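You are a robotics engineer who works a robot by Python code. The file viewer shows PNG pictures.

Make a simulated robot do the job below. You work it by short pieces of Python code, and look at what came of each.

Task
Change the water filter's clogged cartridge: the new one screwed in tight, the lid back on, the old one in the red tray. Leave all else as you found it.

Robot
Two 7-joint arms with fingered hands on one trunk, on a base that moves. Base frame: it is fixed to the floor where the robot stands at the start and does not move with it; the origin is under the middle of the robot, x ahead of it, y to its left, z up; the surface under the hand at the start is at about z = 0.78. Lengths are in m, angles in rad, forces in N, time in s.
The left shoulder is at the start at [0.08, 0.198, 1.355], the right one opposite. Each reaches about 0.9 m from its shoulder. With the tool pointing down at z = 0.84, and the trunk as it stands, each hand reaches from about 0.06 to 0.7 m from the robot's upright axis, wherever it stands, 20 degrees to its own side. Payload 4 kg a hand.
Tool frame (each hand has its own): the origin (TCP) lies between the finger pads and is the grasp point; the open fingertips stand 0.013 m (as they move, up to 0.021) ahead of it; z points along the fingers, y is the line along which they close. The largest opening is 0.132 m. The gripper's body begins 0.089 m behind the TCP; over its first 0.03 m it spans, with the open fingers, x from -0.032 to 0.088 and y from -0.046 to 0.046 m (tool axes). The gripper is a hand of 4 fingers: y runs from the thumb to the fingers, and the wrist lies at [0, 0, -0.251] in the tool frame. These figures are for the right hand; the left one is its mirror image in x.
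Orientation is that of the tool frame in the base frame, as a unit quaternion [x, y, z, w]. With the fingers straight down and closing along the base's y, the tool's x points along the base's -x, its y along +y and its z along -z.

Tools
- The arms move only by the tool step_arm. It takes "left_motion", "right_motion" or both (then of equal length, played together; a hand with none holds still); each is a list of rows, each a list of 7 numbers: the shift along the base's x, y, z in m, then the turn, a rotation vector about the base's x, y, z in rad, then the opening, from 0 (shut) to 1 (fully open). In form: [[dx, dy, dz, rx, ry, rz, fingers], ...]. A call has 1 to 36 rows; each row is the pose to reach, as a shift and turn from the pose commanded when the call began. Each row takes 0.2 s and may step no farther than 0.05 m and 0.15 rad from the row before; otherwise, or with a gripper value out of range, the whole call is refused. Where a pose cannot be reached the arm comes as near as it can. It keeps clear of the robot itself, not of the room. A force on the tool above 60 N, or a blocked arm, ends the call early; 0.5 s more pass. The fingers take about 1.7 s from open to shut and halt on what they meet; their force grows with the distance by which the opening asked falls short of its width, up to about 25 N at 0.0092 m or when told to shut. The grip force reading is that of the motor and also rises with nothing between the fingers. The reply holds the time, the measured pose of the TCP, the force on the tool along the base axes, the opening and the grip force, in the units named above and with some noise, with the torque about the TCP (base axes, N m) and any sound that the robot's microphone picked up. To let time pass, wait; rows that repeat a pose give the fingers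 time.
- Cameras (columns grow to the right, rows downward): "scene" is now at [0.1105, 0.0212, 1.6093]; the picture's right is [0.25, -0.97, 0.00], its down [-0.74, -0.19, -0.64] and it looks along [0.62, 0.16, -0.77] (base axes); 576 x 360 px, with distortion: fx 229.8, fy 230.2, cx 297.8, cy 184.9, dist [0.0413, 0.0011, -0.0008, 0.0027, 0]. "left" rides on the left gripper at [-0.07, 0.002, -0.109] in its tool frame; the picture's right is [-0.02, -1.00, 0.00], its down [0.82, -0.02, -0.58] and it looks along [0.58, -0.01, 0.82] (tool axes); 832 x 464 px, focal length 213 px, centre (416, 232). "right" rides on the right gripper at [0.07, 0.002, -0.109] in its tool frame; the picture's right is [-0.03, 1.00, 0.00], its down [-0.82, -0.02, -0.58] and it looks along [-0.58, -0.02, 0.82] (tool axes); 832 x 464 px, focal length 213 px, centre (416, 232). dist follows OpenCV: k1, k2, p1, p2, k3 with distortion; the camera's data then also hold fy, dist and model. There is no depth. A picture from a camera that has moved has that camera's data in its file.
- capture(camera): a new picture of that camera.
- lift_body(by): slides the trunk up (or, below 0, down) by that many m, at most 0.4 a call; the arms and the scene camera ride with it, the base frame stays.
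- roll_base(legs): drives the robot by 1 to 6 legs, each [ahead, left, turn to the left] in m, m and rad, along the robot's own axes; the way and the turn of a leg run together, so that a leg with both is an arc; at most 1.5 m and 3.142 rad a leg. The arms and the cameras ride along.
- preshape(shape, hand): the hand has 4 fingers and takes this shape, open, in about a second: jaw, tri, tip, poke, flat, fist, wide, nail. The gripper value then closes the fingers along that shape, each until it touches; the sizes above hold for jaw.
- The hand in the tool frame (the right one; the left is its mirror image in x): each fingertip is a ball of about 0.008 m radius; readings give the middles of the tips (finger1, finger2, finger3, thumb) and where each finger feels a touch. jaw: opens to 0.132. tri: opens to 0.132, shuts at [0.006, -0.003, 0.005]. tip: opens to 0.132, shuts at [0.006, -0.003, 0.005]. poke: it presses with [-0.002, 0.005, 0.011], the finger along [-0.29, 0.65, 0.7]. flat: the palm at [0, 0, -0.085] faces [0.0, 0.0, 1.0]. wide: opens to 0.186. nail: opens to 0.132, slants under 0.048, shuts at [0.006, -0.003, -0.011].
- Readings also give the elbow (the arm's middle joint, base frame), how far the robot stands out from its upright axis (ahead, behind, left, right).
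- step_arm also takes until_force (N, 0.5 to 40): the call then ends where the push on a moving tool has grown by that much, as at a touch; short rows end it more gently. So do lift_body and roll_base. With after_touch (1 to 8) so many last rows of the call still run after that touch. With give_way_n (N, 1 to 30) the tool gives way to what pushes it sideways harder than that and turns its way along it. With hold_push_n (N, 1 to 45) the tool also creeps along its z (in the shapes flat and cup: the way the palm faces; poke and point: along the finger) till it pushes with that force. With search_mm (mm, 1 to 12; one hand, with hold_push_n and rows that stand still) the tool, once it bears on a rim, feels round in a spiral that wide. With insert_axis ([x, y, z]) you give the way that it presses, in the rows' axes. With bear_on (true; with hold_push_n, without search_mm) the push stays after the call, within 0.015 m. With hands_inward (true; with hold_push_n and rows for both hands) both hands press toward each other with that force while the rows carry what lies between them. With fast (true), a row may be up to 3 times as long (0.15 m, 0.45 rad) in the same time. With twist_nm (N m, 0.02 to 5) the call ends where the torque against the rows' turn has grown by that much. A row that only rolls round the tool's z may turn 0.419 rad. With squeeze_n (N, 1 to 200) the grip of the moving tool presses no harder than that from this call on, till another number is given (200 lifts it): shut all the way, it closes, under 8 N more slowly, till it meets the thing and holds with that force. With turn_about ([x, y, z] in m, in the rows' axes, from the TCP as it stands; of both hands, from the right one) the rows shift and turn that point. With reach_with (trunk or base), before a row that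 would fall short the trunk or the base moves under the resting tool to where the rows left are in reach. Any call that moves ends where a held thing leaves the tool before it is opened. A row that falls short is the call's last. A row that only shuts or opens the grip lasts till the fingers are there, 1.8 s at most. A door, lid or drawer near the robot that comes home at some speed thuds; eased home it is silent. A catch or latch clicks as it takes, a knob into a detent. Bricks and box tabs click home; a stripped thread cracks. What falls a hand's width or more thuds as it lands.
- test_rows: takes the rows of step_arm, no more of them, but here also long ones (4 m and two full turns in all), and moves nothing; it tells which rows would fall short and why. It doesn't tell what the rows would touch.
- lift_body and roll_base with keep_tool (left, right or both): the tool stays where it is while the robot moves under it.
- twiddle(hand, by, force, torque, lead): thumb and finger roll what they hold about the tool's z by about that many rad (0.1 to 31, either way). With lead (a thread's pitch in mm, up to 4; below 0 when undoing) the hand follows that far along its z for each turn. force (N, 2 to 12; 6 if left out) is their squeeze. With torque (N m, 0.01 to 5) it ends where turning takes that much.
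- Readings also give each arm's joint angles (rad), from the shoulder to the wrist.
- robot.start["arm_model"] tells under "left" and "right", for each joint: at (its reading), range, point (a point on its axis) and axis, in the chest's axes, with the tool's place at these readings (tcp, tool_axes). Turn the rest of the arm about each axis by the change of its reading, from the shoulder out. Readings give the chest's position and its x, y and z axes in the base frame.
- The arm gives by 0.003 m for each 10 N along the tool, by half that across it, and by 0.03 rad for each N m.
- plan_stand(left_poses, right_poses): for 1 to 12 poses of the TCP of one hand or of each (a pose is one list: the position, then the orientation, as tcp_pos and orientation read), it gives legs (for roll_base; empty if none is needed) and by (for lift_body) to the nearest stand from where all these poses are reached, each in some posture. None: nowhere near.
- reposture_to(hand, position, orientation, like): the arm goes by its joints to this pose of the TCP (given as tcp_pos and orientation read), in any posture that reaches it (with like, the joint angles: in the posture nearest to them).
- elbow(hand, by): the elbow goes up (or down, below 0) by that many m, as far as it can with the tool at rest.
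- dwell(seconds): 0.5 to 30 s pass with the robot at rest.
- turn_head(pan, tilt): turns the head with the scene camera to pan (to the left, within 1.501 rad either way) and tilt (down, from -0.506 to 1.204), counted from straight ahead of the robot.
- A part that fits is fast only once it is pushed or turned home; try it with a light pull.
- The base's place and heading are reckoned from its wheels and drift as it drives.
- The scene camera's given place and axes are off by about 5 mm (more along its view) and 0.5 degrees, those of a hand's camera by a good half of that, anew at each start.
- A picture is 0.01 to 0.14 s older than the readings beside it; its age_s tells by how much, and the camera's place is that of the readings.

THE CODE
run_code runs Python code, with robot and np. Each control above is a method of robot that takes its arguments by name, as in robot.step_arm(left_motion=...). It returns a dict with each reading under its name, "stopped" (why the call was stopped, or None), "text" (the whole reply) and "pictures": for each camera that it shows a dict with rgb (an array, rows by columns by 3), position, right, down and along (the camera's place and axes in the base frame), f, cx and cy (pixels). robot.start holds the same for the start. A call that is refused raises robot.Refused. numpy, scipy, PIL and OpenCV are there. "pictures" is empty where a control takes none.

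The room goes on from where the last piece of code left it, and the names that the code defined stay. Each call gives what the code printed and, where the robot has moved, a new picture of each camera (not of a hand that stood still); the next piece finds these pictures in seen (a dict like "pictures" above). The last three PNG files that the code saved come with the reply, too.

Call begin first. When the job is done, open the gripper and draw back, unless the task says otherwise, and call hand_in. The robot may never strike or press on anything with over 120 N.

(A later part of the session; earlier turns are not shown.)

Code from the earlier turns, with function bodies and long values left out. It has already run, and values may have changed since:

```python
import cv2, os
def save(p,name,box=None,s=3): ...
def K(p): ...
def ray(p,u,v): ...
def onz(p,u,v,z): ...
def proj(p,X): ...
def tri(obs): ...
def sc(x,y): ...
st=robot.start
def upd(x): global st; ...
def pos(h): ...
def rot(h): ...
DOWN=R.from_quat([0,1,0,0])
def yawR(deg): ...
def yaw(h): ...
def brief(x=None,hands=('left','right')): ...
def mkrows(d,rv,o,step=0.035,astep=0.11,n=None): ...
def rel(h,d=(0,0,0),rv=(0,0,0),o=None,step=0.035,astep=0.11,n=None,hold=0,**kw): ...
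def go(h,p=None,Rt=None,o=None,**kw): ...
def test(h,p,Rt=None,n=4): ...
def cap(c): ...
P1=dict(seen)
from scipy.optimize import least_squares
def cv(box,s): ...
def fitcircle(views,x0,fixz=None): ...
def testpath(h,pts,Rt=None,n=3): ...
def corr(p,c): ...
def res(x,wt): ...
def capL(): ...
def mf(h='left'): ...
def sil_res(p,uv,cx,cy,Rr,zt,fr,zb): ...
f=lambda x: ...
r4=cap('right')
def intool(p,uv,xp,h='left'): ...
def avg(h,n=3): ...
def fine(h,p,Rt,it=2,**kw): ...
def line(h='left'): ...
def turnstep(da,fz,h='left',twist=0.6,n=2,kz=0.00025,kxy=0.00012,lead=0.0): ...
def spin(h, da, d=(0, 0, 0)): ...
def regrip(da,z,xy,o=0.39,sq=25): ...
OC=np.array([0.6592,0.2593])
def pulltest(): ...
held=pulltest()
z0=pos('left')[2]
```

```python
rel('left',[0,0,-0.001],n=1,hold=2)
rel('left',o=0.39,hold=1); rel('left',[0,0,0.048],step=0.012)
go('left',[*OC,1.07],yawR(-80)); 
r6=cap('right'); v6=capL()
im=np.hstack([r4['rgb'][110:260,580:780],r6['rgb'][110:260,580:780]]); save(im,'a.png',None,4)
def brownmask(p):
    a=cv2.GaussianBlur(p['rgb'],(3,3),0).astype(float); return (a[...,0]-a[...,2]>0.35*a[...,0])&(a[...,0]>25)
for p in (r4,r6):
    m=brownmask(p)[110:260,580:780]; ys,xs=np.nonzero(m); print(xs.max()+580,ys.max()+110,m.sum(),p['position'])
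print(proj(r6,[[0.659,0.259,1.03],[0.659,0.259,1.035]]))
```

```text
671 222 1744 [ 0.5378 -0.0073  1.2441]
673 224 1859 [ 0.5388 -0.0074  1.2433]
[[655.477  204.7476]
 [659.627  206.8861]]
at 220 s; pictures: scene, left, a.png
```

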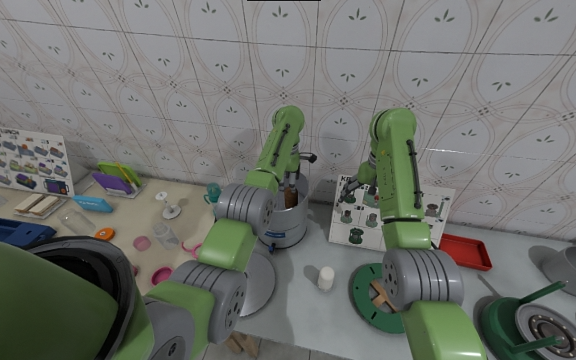

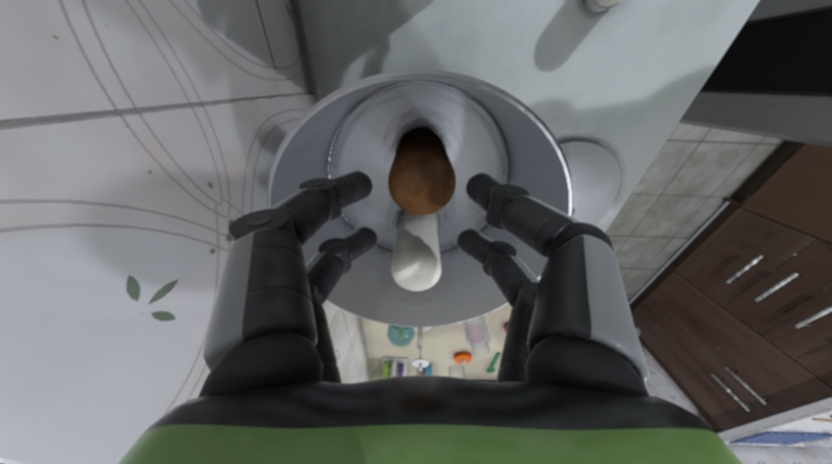

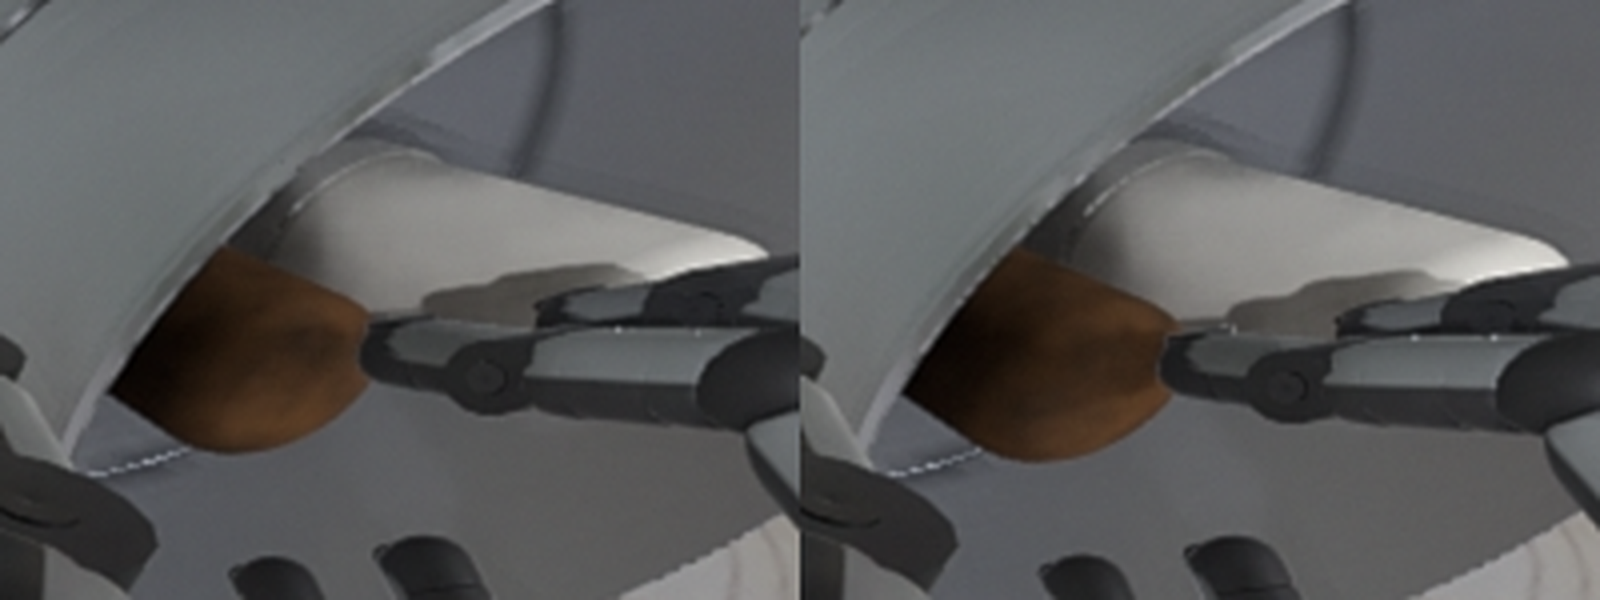

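```python
def take(y1,z,xy,sq=25):
    fine('left',[*xy,z+0.025],yawR(y1),it=1)
    rel('left',[0,0,-0.025],step=0.005,until_force=4)
    if st['stopped']: line(); return False
    fine('left',[*xy,z],yawR(y1),it=1)
    rel('left',o=0.0,hold=3,squeeze_n=sq); line(); print(st.get('left_touch'))
    return True
OC=np.array([0.6593,0.2588])
spin('left',-np.radians(190),[0,0,-0.015])
if take(-270,1.021,OC):
    z0=pos('left')[2]
    for i in range(17):
        turnstep(0.3,-4.5,lead=0.002)
        if st['stopped'] or np.hypot(*mf()[:2])>8 or pos('left')[2]-z0>0.007: break
brief(hands=['left'])
```

```text
fine [0.6604 0.2596 1.0465] [-0.      0.0057 -1.    ] [ 0.02  -0.08  -0.275]
fine [0.6592 0.2589 1.0198] [ 0.     -0.0028 -1.    ] [ 0.135 -0.01  -0.08 ]
[0.6587 0.2589 1.0188] yaw 90.2 F [-0.12, 0.18, -0.09] M [0.02, 0.01, 0.01] gap 0.0347 g 24.6  []
[[-0.0159, 0.0203, 0.0047], [0.0167, 0.0212, 0.004], [0.016, -0.0202, 0.0038], [-0.0158, -0.0191, 0.0035]]
[0.6585 0.259  1.019 ] yaw 107.2 F [-0.88, -1.24, -5.71] M [-0.04, 0.03, 0.03] gap 0.0345 g 24.9  []
[0.6583 0.259  1.0191] yaw 124.3 F [-0.98, -1.65, -5.62] M [0.04, -0.06, 0.0] gap 0.0345 g 25.0  []
[0.6582 0.2588 1.0192] yaw 141.6 F [-2.17, -0.34, -6.33] M [-0.02, -0.01, 0.01] gap 0.0345 g 24.7  []
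[0.6579 0.2593 1.02  ] yaw 158.6 F [0.99, 0.51, -5.58] M [-0.01, -0.08, 0.0] gap 0.0345 g 24.9  []
[0.6578 0.2592 1.02  ] yaw 175.9 F [-1.06, -0.95, -3.37] M [0.03, -0.06, -0.02] gap 0.0343 g 24.7  []
[0.6578 0.259  1.02  ] yaw -167.0 F [-1.34, -1.55, -3.66] M [0.03, -0.03, -0.02] gap 0.0345 g 25.2  []
[0.6578 0.2588 1.0202] yaw -150.0 F [-0.3, -1.87, -5.36] M [0.02, -0.06, 0.01] gap 0.0345 g 25.1  []
[0.6597 0.2581 1.022 ] yaw -132.6 F [-0.65, -1.58, -5.78] M [0.03, -0.01, 0.05] gap 0.0345 g 25.2  []
[0.6599 0.2581 1.0221] yaw -115.3 F [-0.21, -3.31, -4.52] M [0.04, -0.03, 0.01] gap 0.0345 g 24.6  []
[0.6592 0.2579 1.0224] yaw -98.1 F [0.28, -1.62, -6.11] M [0.01, -0.02, -0.02] gap 0.0345 g 25.7  []
[0.6596 0.2577 1.0222] yaw -81.1 F [1.99, -0.68, -3.39] M [0.07, -0.02, 0.02] gap 0.0345 g 25.2  []
[0.6599 0.2576 1.0223] yaw -63.8 F [0.15, 1.02, -3.4] M [0.01, -0.08, 0.0] gap 0.0345 g 25.1  []
[0.6601 0.2577 1.0223] yaw -46.4 F [1.49, 2.49, -3.16] M [0.05, -0.04, -0.06] gap 0.0345 g 25.4  []
[0.6602 0.2578 1.0225] yaw -29.3 F [1.61, 2.48, -4.47] M [0.04, -0.02, -0.05] gap 0.0345 g 24.9  []
[0.6596 0.2576 1.0216] yaw -12.3 F [-1.13, 0.19, -5.19] M [-0.02, -0.04, 0.04] gap 0.0345 g 25.1  []
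[0.6597 0.2578 1.0215] yaw 5.0 F [1.64, -0.21, -3.43] M [0.0, -0.02, 0.01] gap 0.0345 g 25.2  []
[0.6594 0.2564 1.0228] yaw 22.1 F [0.18, 0.14, -2.34] M [0.01, 0.01, 0.0] gap 0.0346 g 25.4  []
t 258.2 stopped: None
  left [0.6594 0.2564 1.0228] yaw 22.1 z [-0.002 -0.002 -1.   ] F [-0.8, -0.1, -2.3] M [0.01, 0.01, 0.0] gap 0.0346 grip 25.4 
     q [0.101, 0.661, 0.895, 0.019, 0.621, -1.916, 2.475]
   left_mean force : [0.18, 0.14, -2.34]
   left_touch : [[-0.016, 0.0194, 0.0038], [0.0166, 0.0205, 0.0045], [0.0166, -0.0203, 0.0035], [-0.0162, -0.019, 0.0038]]
   right_mean force : [0.18, -0.12, 0.05]
   left joints allow a turn about the tool's z of : [5.76, -0.524]
   stops so far : 2
at 258 s; pictures: scene, left
```

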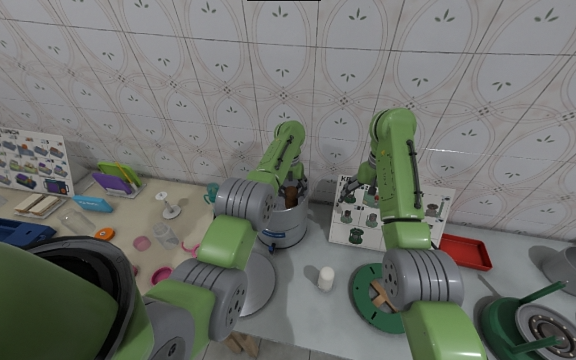

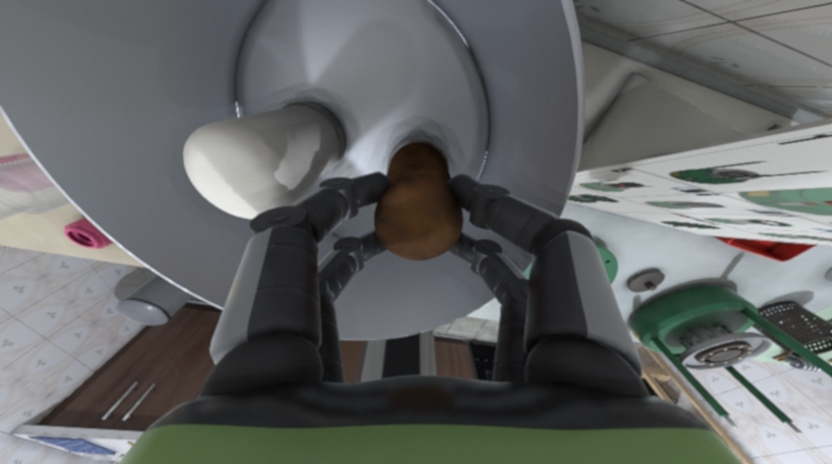

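```python
free_pose=(pos('left').copy(),rot('left'))
held=pulltest(); print('held',held)
```

```text
[0.6586 0.2571 1.0233] yaw 22.1 F [0.09, -0.1, -2.53] M [-0.02, 0.03, -0.01] gap 0.0346 g 24.8  []
[0.6583 0.2575 1.0253] yaw 22.1 F [0.0, -0.14, -2.52] M [-0.03, 0.01, -0.02] gap 0.0346 g 24.9  []
[0.6587 0.2586 1.025 ] yaw 22.1 F [-0.35, -0.2, -2.61] M [-0.03, -0.03, 0.04] gap 0.0346 g 24.7  []
[0.6587 0.2564 1.0272] yaw 22.1 F [0.09, -0.04, -2.39] M [0.0, 0.0, -0.02] gap 0.0346 g 24.9  []
[0.6589 0.2574 1.0291] yaw 22.1 F [-0.27, 0.19, -2.86] M [0.01, 0.03, 0.01] gap 0.0346 g 25.2  []
held False
at 266 s; pictures: scene, left
```

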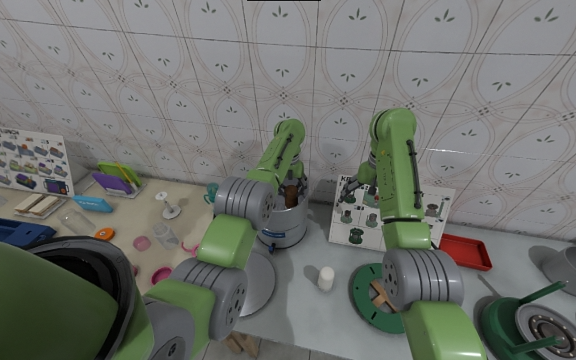

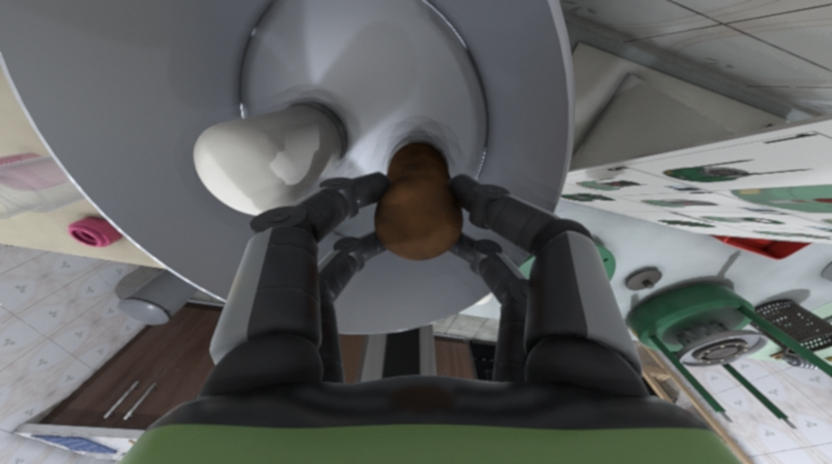

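```python
print(testpath('left',[[0.659,0.259,1.06],[0.659,0.265,1.19]]))
go('left',[0.659,0.259,1.06],step=0.005,until_force=4); line()
if not st['stopped']:
    go('left',[0.657,0.265,1.19],step=0.015); line()
r7=cap('right'); save(r7,'a.png',(532,130,832,464),3)
save(cap('scene'),'b.png',(220,100,360,260),6)
```

```text
every row is in reach
left fingertips at the last pose, as now bent (base frame): [[0.666, 0.293, 1.185], [0.632, 0.281, 1.185], [0.651, 0.236, 1.185], [0.684, 0.251, 1.185]]
[0.6588 0.2599 1.06  ] yaw 22.1 F [-0.5, 0.2, -3.2] M [0.0, 0.0, -0.01] gap 0.0346 g 25.1  []
[0.6562 0.267  1.1883] yaw 22.0 F [-0.1, 0.4, -2.1] M [-0.02, 0.05, 0.01] gap 0.0345 g 25.1  []
at 271 s; pictures: scene, left, a.png, b.png
```

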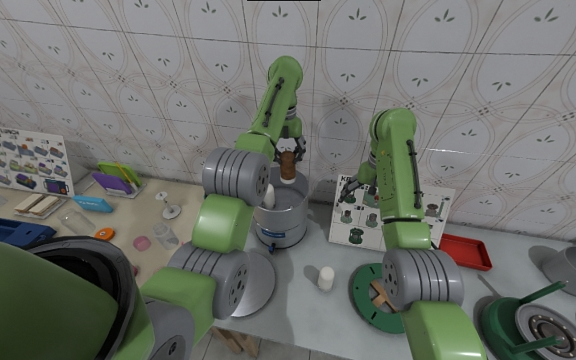

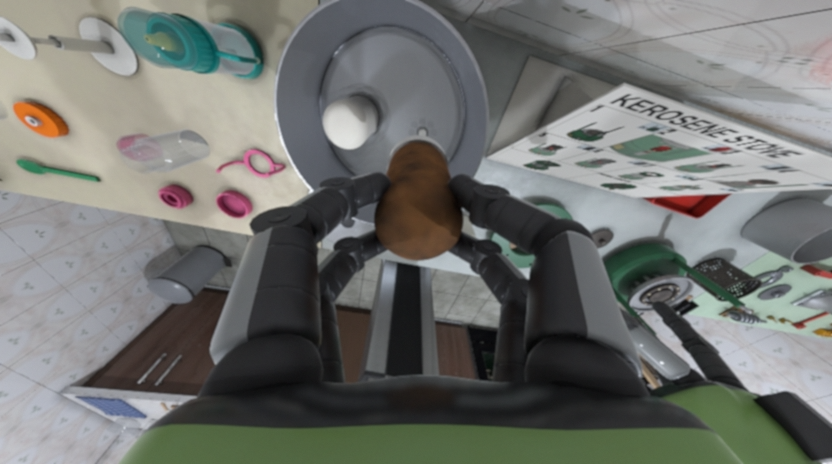

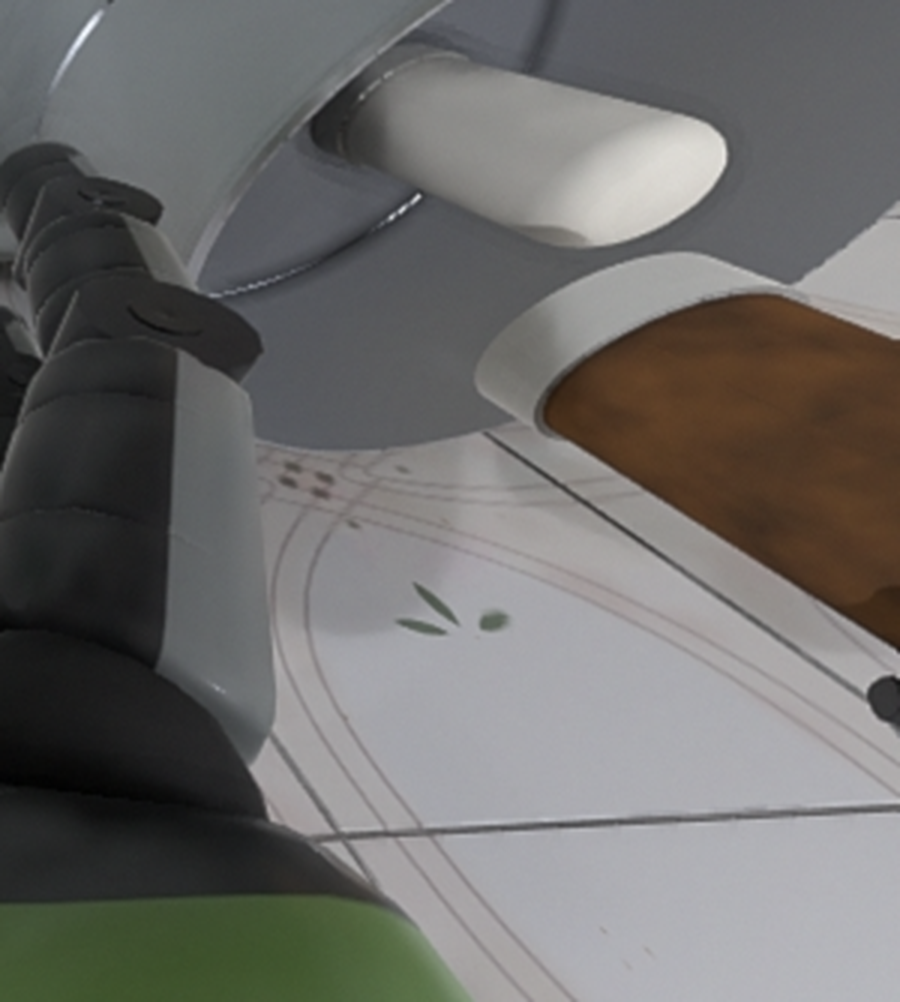

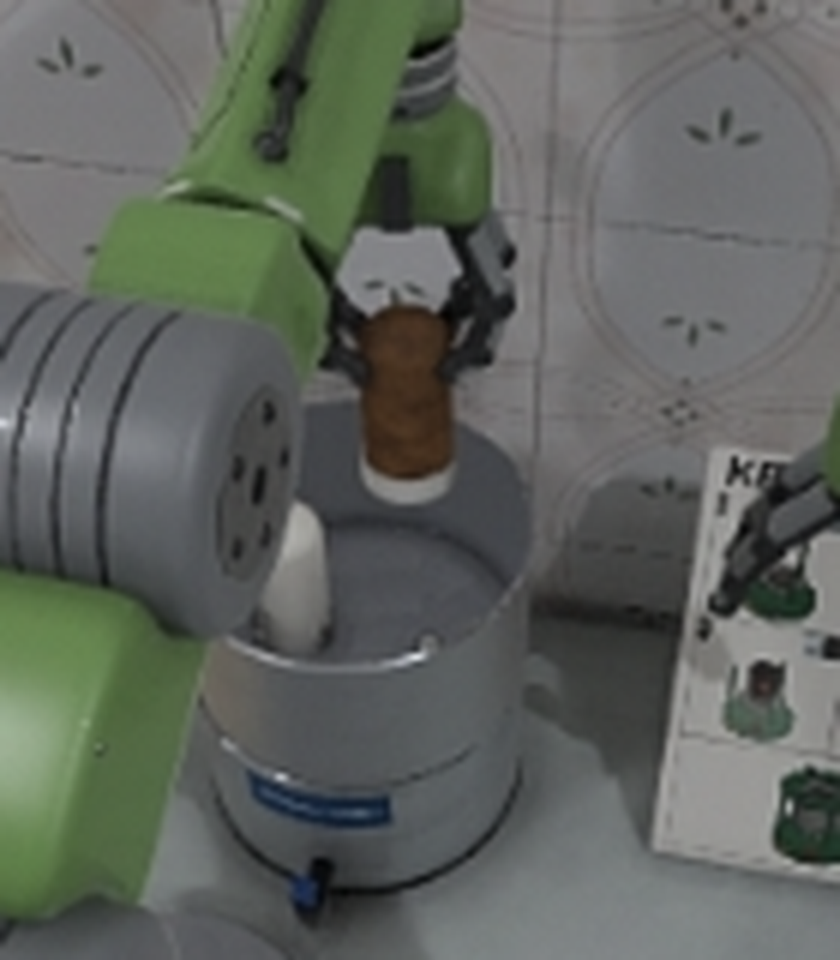

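```python
v7=capL()
print('stud',onz(v7,423,131,0.922))
r1=P1['right']
print('ring',fitcircle([(r1,[(233,15),(270,105),(340,138),(392,60),(380,5)])],[0.45,-0.17,0.11],fixz=0.80))
print(test('right',[0.50,-0.25,1.10]))
go('right',[0.50,-0.25,1.10],DOWN); brief()
for sp in ([0.36,0.11],[0.38,0.13],[0.35,0.02]):
    print(sp,testpath('left',[[0.52,0.14,1.16],[0.46,0.12,1.06],[*sp,0.95],[*sp,0.88]],yawR(-80)).split('\n')[0])
```

```text
stud [0.6613 0.257  0.922 ]
ring (array([ 0.5033, -0.1618,  0.1176]), array([-0.0002, -0.    ,  0.0003, -0.0008,  0.0007]))
every row is in reach
right fingertips at the last pose, as now bent (base frame): [[0.48, -0.178, 1.096], [0.516, -0.178, 1.096], [0.516, -0.326, 1.096], [0.48, -0.326, 1.096]]
t 273.5 stopped: None
  left [0.6553 0.2648 1.1895] yaw 22.1 z [-0.002 -0.002 -1.   ] F [-0.3, -0.4, -3.1] M [0.03, 0.02, 0.01] gap 0.0345 grip 25.4 
     q [0.119, 0.787, 1.0, 0.101, 0.927, -2.421, 2.765]
  right [ 0.4978 -0.2524  1.1017] yaw -0.0 z [-0.002  0.    -1.   ] F [-0.4, 0.7, 0.0] M [0.0, 0.01, -0.02] gap 0.1317 grip 0.0 
     q [0.129, -0.262, 1.543, 0.744, 1.963, 2.731, 0.264]
   left_touch : [[-0.0158, 0.0189, 0.0038], [0.0153, 0.0207, 0.0038], [0.0156, -0.02, 0.0041], [-0.0158, -0.0186, 0.0042]]
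   right joints allow a turn about the tool's z of : [2.793, -3.316]
   stops so far : 2
[0.36, 0.11] every row is in reach
[0.38, 0.13] every row is in reach
[0.35, 0.02] every row is in reach
at 273 s; pictures: scene, right
```

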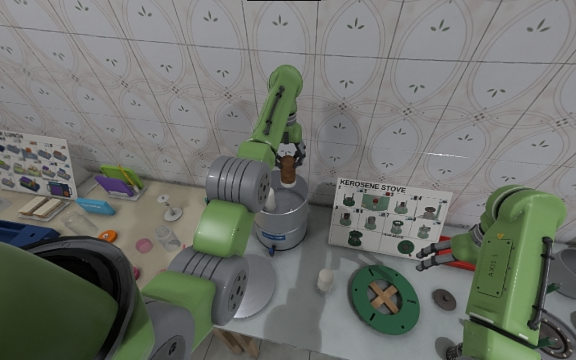

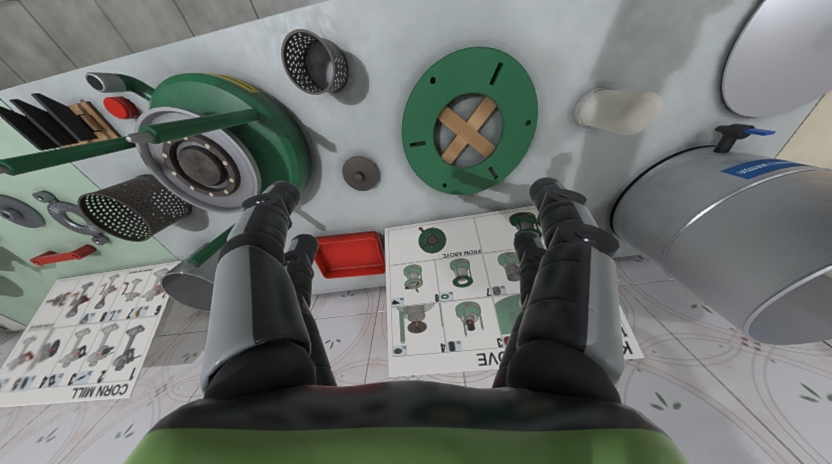

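```python
Ro=yawR(-80)
print(testpath('left',[[0.53,0.13,1.18],[0.45,0.03,1.08],[0.365,-0.005,0.97],[0.36,-0.005,0.88]],Ro).split('\n')[0])
go('left',[0.53,0.13,1.18],Ro,step=0.025); line()
for p in ([0.45,0.03,1.08],[0.365,-0.005,0.97],[0.36,-0.005,0.92]):
    if st['stopped']: break
    go('left',p,Ro,step=0.02); line()
brief(hands=['left'])
```

```text
left hand would fall short: row 3, 4 (row 3: joint 3, 6 at its end (1 is at the shoulder); short by 0.006 m and 0.0 rad; another posture of the arm reaches the last pose; with reach_with the robot looks for a place from which the rows are in reach)
[0.533  0.1277 1.1787] yaw -79.8 F [0.3, -0.1, -2.1] M [-0.01, 0.02, 0.0] gap 0.0345 g 25.2  []
[0.4483 0.0323 1.0802] yaw -80.3 F [0.0, -0.1, -2.4] M [0.04, 0.01, -0.01] gap 0.0345 g 25.0  []
[ 0.363  -0.0056  0.97  ] yaw -79.9 F [1.1, 0.6, -1.7] M [-0.01, 0.0, 0.0] gap 0.0345 g 24.8  []
[ 0.3613 -0.003   0.9196] yaw -79.9 F [0.5, 0.5, -2.5] M [-0.02, -0.01, -0.03] gap 0.0345 g 25.6  []
t 283.8 stopped: None
  left [ 0.3613 -0.003   0.9196] yaw -79.9 z [ 0.  0. -1.] F [0.5, 0.5, -2.5] M [-0.02, -0.01, -0.03] gap 0.0345 grip 25.6 
     q [-0.621, -0.562, 1.178, 1.11, 0.738, -2.138, 1.536]
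   left_touch : [[-0.0162, 0.0189, 0.0046], [0.0165, 0.0202, 0.0039], [0.0164, -0.0193, 0.0036], [-0.0156, -0.0191, 0.0048]]
   left joints allow a turn about the tool's z of : [4.712, -1.571]
   stops so far : 2
at 284 s; pictures: scene, left
```

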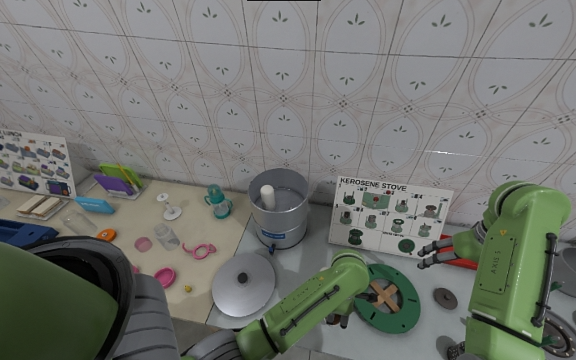

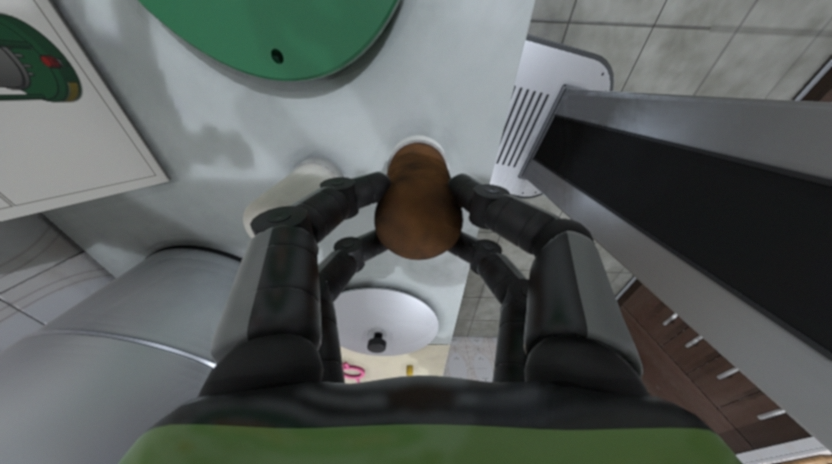

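```python
def setdown(h,maxd,thr=-0.5,uf=3):
    rel(h,[0,0,-maxd],step=0.004,until_force=uf); line(h)
    upd(robot.dwell(seconds=0.5)); line(h)
    for i in range(10):
        if mf(h)[2]>thr: break
        rel(h,[0,0,-0.001],n=1,hold=4); line(h)
setdown('left',0.055)
old_down=(pos('left').copy(),rot('left'))
```

```text
[ 0.3612 -0.0046  0.8772] yaw -79.9 F [-0.7, -0.2, -0.5] M [-0.01, 0.01, -0.01] gap 0.0345 g 24.7 stopped in row 13 (left hand): the force on the tool changed by as much as was asked; the commanded pose now lies on the row's line, as far along as the tool got []
[ 0.361  -0.0045  0.8772] yaw -79.9 F [0.06, 0.02, -0.82] M [0.02, 0.02, 0.01] gap 0.0345 g 25.1  []
[ 0.361  -0.0045  0.8771] yaw -79.9 F [0.24, 0.11, -1.27] M [-0.02, -0.04, 0.01] gap 0.035 g 24.9  []
[ 0.3617 -0.0044  0.8771] yaw -79.9 F [-2.08, -0.35, 3.55] M [0.01, 0.05, -0.05] gap 0.035 g 24.7  []
at 290 s; pictures: scene, left
```

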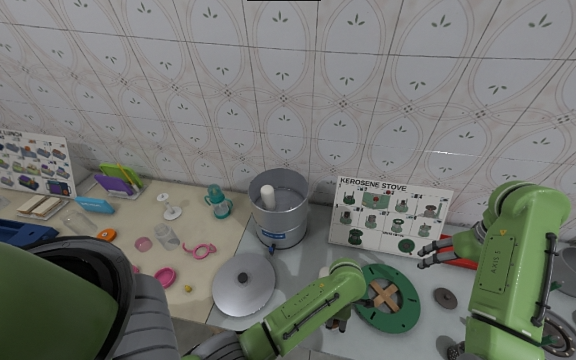

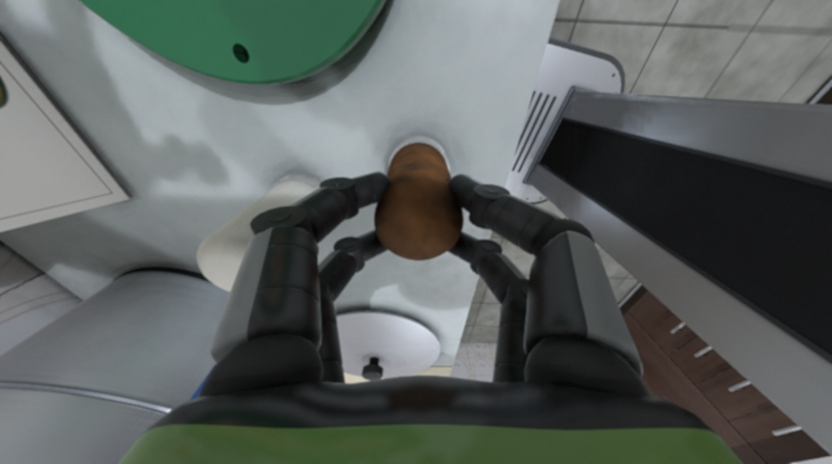

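```python
rel('left',[0,0,0.0005],n=1,hold=1)
rel('left',o=0.45,hold=2)
rel('left',[0,0,0.06],step=0.012); line()
go('left',[0.465,0.055,0.945],yawR(-80),o=0.6); w1=capL()
go('left',[0.465,0.055,0.945],yawR(-170)); w2=capL(); brief(hands=['left'])
save(w1,'a.png',(316,80,516,260),6);save(w2,'b.png',(316,80,516,260),6)
```

```text
[ 0.3626 -0.0045  0.934 ] yaw -79.9 F [-0.1, -0.2, -0.1] M [0.04, 0.0, -0.01] gap 0.0594 g 0.0  []
t 299.4 stopped: None
  left [0.463  0.0542 0.9434] yaw -170.2 z [ 0.002  0.    -1.   ] F [-0.4, -0.1, 0.0] M [0.01, 0.02, -0.01] gap 0.0787 grip 0.1 
     q [-0.358, -0.225, 0.969, 1.089, 0.85, -2.313, -0.194]
   left joints allow a turn about the tool's z of : [2.967, -3.316]
   stops so far : 2
at 299 s; pictures: scene, left, a.png, b.png
```

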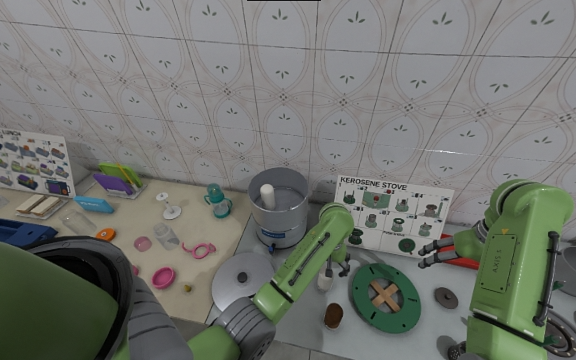

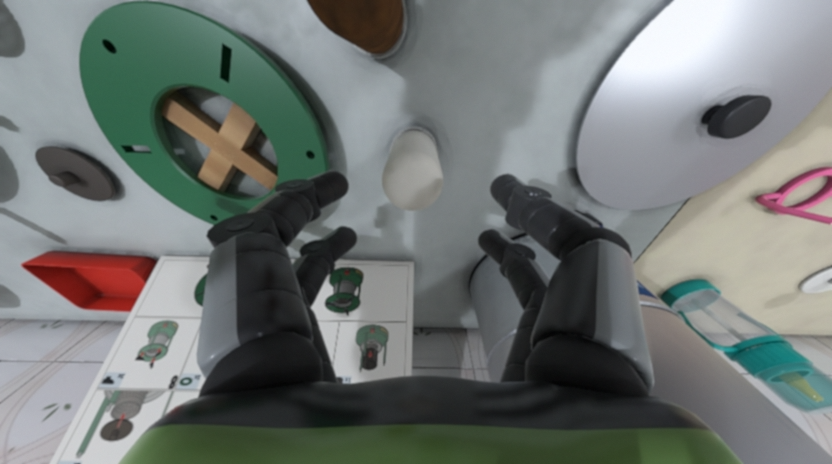

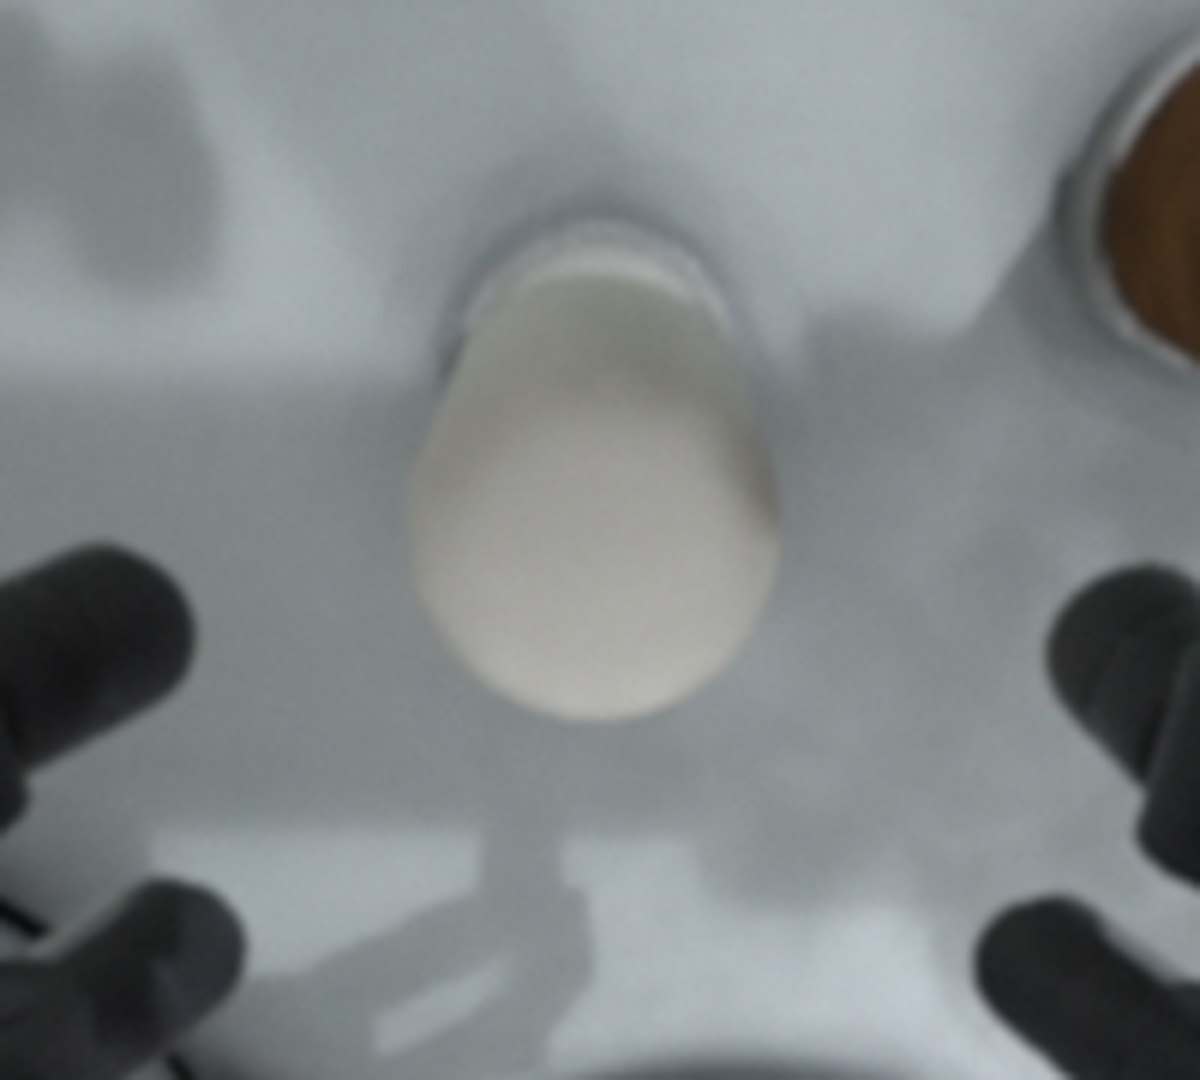

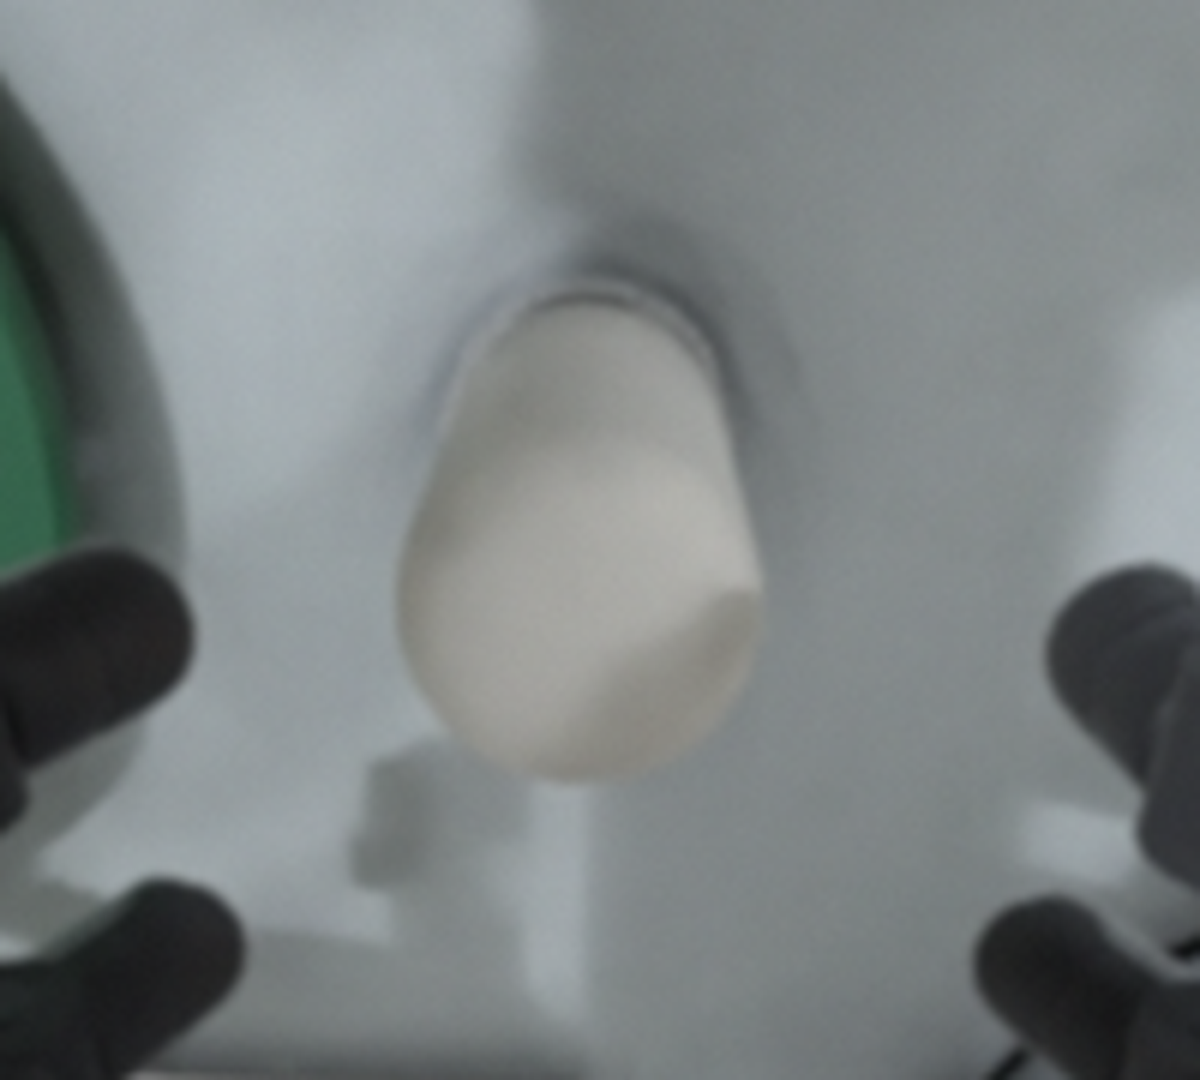

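```python
H=cv((316,80),6)
sil3=[(w1,[(408,530),(440,410),(465,665),(595,722),(725,665),(780,530),(755,410)]),(w2,[(398,600),(430,470),(450,730),(578,783),(710,728),(761,600),(738,470)])]
f=lambda x:[sil_res(p,H(*q),x[0],x[1],x[2],x[3],0.0125,0.78) for p,pts in sil3 for q in pts]
s_=least_squares(f,[0.465,0.055,0.025,0.89],x_scale=0.01,diff_step=1e-4);print(s_.x,s_.fun)
NC=s_.x[:2].copy()
rel('left',o=0.45)
go('left',[*NC,0.925],yawR(-170)); fine('left',[*NC,0.91],yawR(-170),it=2)
rel('left',[0,0,-0.029],step=0.005,until_force=3); line()
fine('left',[*NC,0.881],yawR(-170),it=2)
```

```text
[0.4695 0.0505 0.0254 0.8913] [-0.0002  0.0001 -0.0003  0.0002 -0.0002 -0.0003  0.0005 -0.0005  0.0001  0.0002  0.0003  0.     -0.0003  0.0004]
fine [0.4706 0.0514 0.909 ] [ 0.  0. -1.] [0.15  0.215 0.115]
[0.4714 0.0518 0.8801] yaw -170.1 F [0.9, -0.4, 0.0] M [-0.05, -0.02, -0.02] gap 0.0592 g 0.1  []
fine [0.4685 0.0507 0.8815] [-0.004  -0.0004 -1.    ] [-0.075 -0.015  0.195]
at 312 s; pictures: scene, left
```

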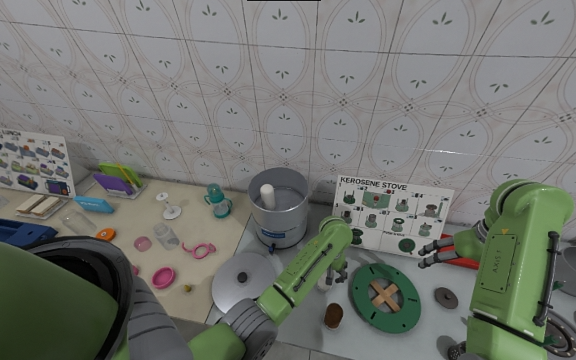

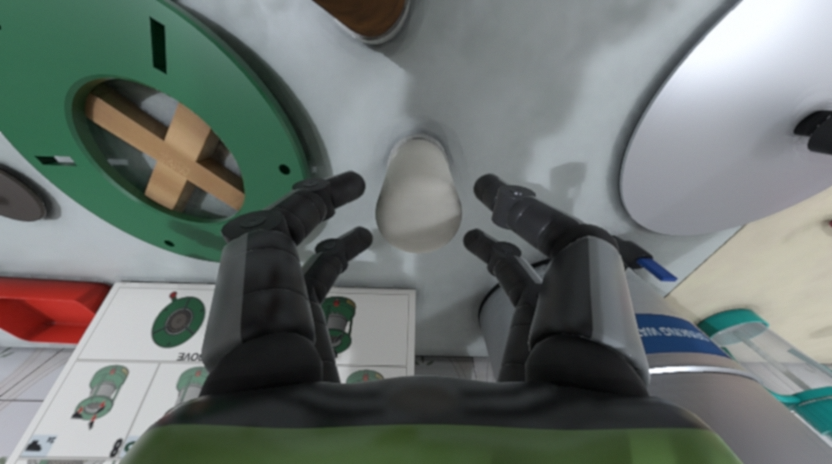

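```python
rel('left',[0.0005,0,-0.0035],n=2,hold=2); line()
rel('left',o=0.0,hold=3,squeeze_n=7); line(); print(st.get('left_touch'))
rel('left',o=0.0,hold=4,squeeze_n=25); line(); print(st.get('left_touch'))
a_=avg('left'); print(a_[0],a_[1].apply([0,0,1]),a_[2],a_[3]); new_grip=a_
w3=capL(); save(w3,'a.png',(316,100,516,280),6)
```

```text
[0.4692 0.0512 0.8778] yaw -169.8 F [0.13, -0.14, -0.04] M [0.0, 0.0, 0.01] gap 0.0592 g 0.1  []
[0.4692 0.0512 0.8777] yaw -169.9 F [0.01, -0.25, 0.08] M [-0.01, 0.0, -0.04] gap 0.0345 g 5.1  []
[[-0.0152, 0.0208, 0.0054], [0.0156, 0.0204, 0.0052], [0.0151, -0.0187, 0.0048], [-0.0158, -0.0198, 0.0049]]
[0.4691 0.0513 0.8773] yaw -169.7 F [0.06, -0.28, 0.05] M [0.0, 0.0, -0.01] gap 0.033 g 17.8  []
[[-0.0154, 0.0208, 0.005], [0.014, 0.0198, 0.005], [0.0158, -0.0195, 0.0045], [-0.0162, -0.0192, 0.0054]]
[0.4691 0.0512 0.8773] [-0.0042  0.0023 -1.    ] [-0.0567 -0.21    0.1633] [ 0.      0.0433 -0.0033]
at 317 s; pictures: scene, left, a.png
```

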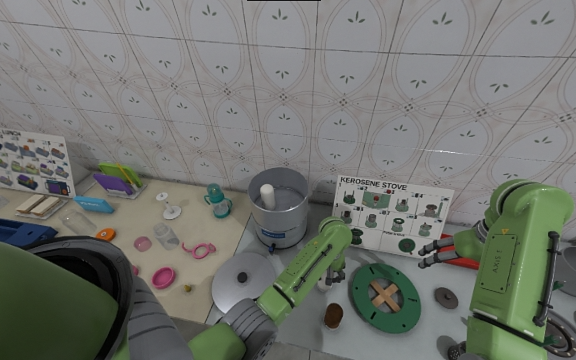

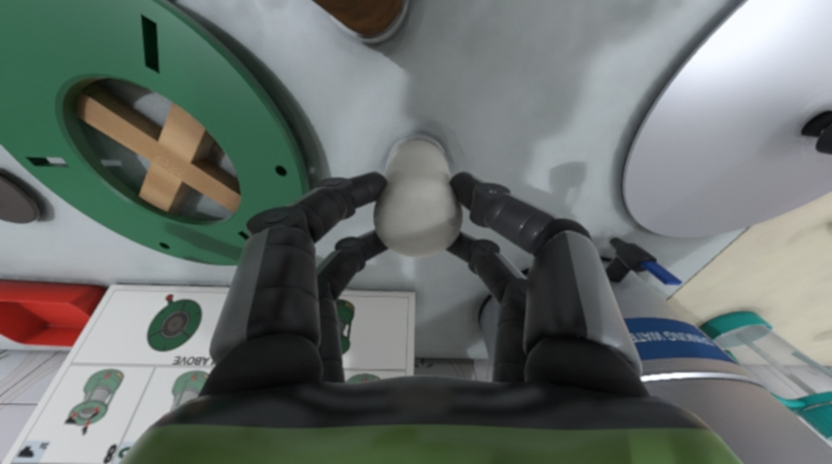

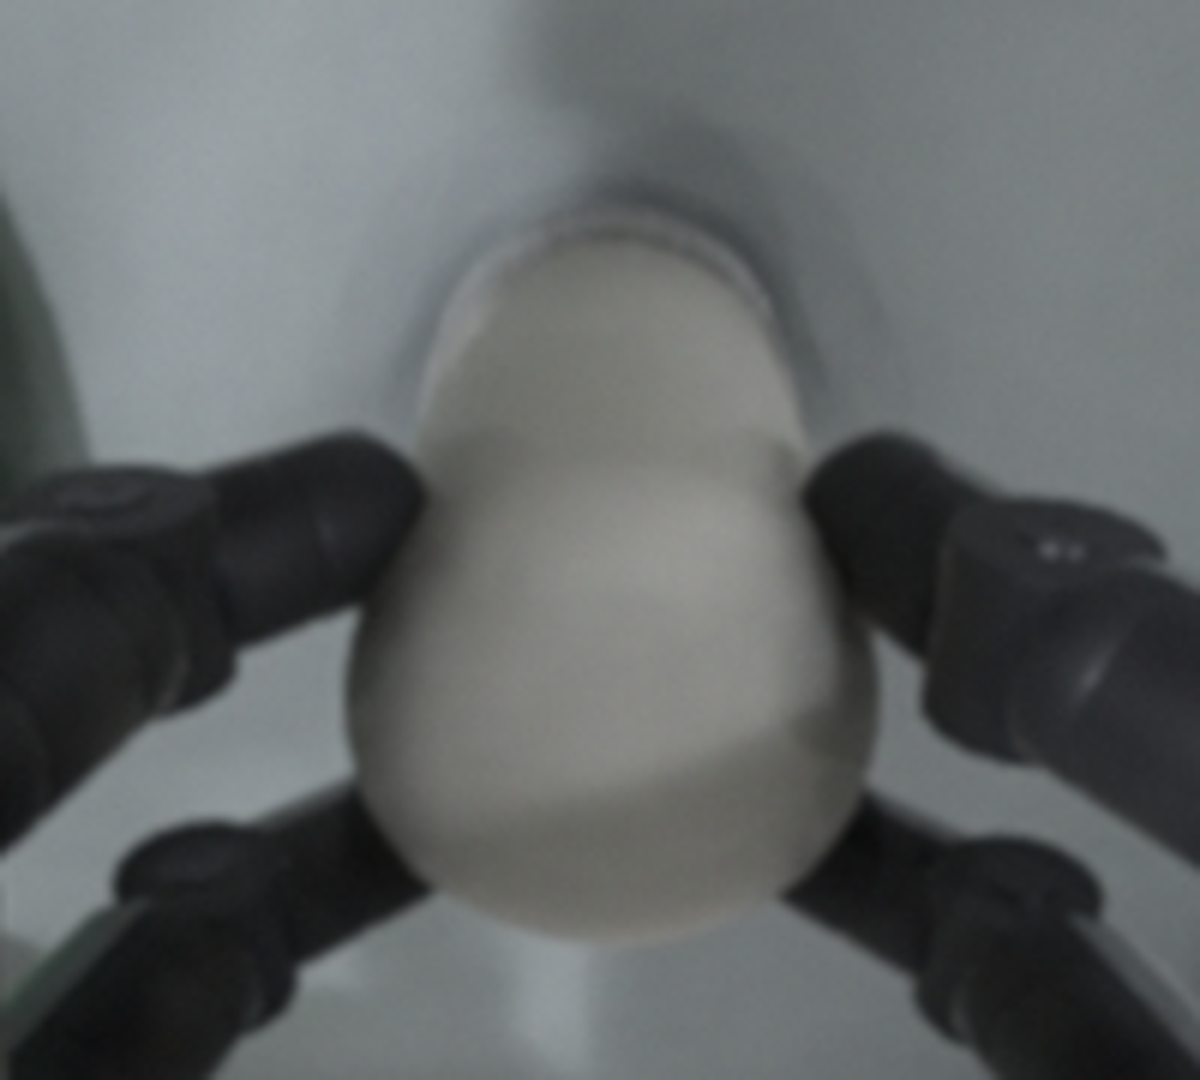

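```python
rel('left',[0,0,0.03],step=0.008,hold=3); line()
go('left',[0.485,0.055,1.05],yawR(-130),step=0.025); line()
go('left',[0.56,0.13,1.175],yawR(-70),step=0.025); line()
if not st['stopped']:
    go('left',[*OC,1.175],yawR(10),step=0.02); line()
brief(hands=['left'])
w4=capL(); save(w4,'a.png',(316,80,516,260),6)
```

```text
[0.4689 0.0534 0.9088] yaw -169.7 F [0.16, 0.44, -2.5] M [0.02, -0.04, 0.03] gap 0.0331 g 25.2  []
[0.4847 0.053  1.0483] yaw -129.9 F [-0.7, 0.7, -2.6] M [0.0, -0.01, 0.03] gap 0.0331 g 24.9  []
[0.5612 0.1318 1.1769] yaw -70.2 F [0.4, 0.7, -2.1] M [0.05, -0.01, -0.02] gap 0.0331 g 24.3  []
[0.659  0.2569 1.1755] yaw 9.6 F [-0.2, -0.2, -2.5] M [0.0, -0.01, 0.0] gap 0.0332 g 24.9  []
t 327.0 stopped: None
  left [0.659  0.2569 1.1755] yaw 9.6 z [-0.002 -0.002 -1.   ] F [-0.2, -0.2, -2.5] M [0.0, -0.01, 0.0] gap 0.0332 grip 24.9 
     q [0.103, 0.82, 1.025, 0.017, 0.887, -2.365, 2.524]
   left_touch : [[-0.0156, 0.0212, 0.003], [0.0165, 0.0192, 0.0054], [0.0158, -0.0184, 0.0052], [-0.0158, -0.0181, 0.0047]]
   left joints allow a turn about the tool's z of : [5.934, -0.349]
   stops so far : 2
at 327 s; pictures: scene, left, a.png
```

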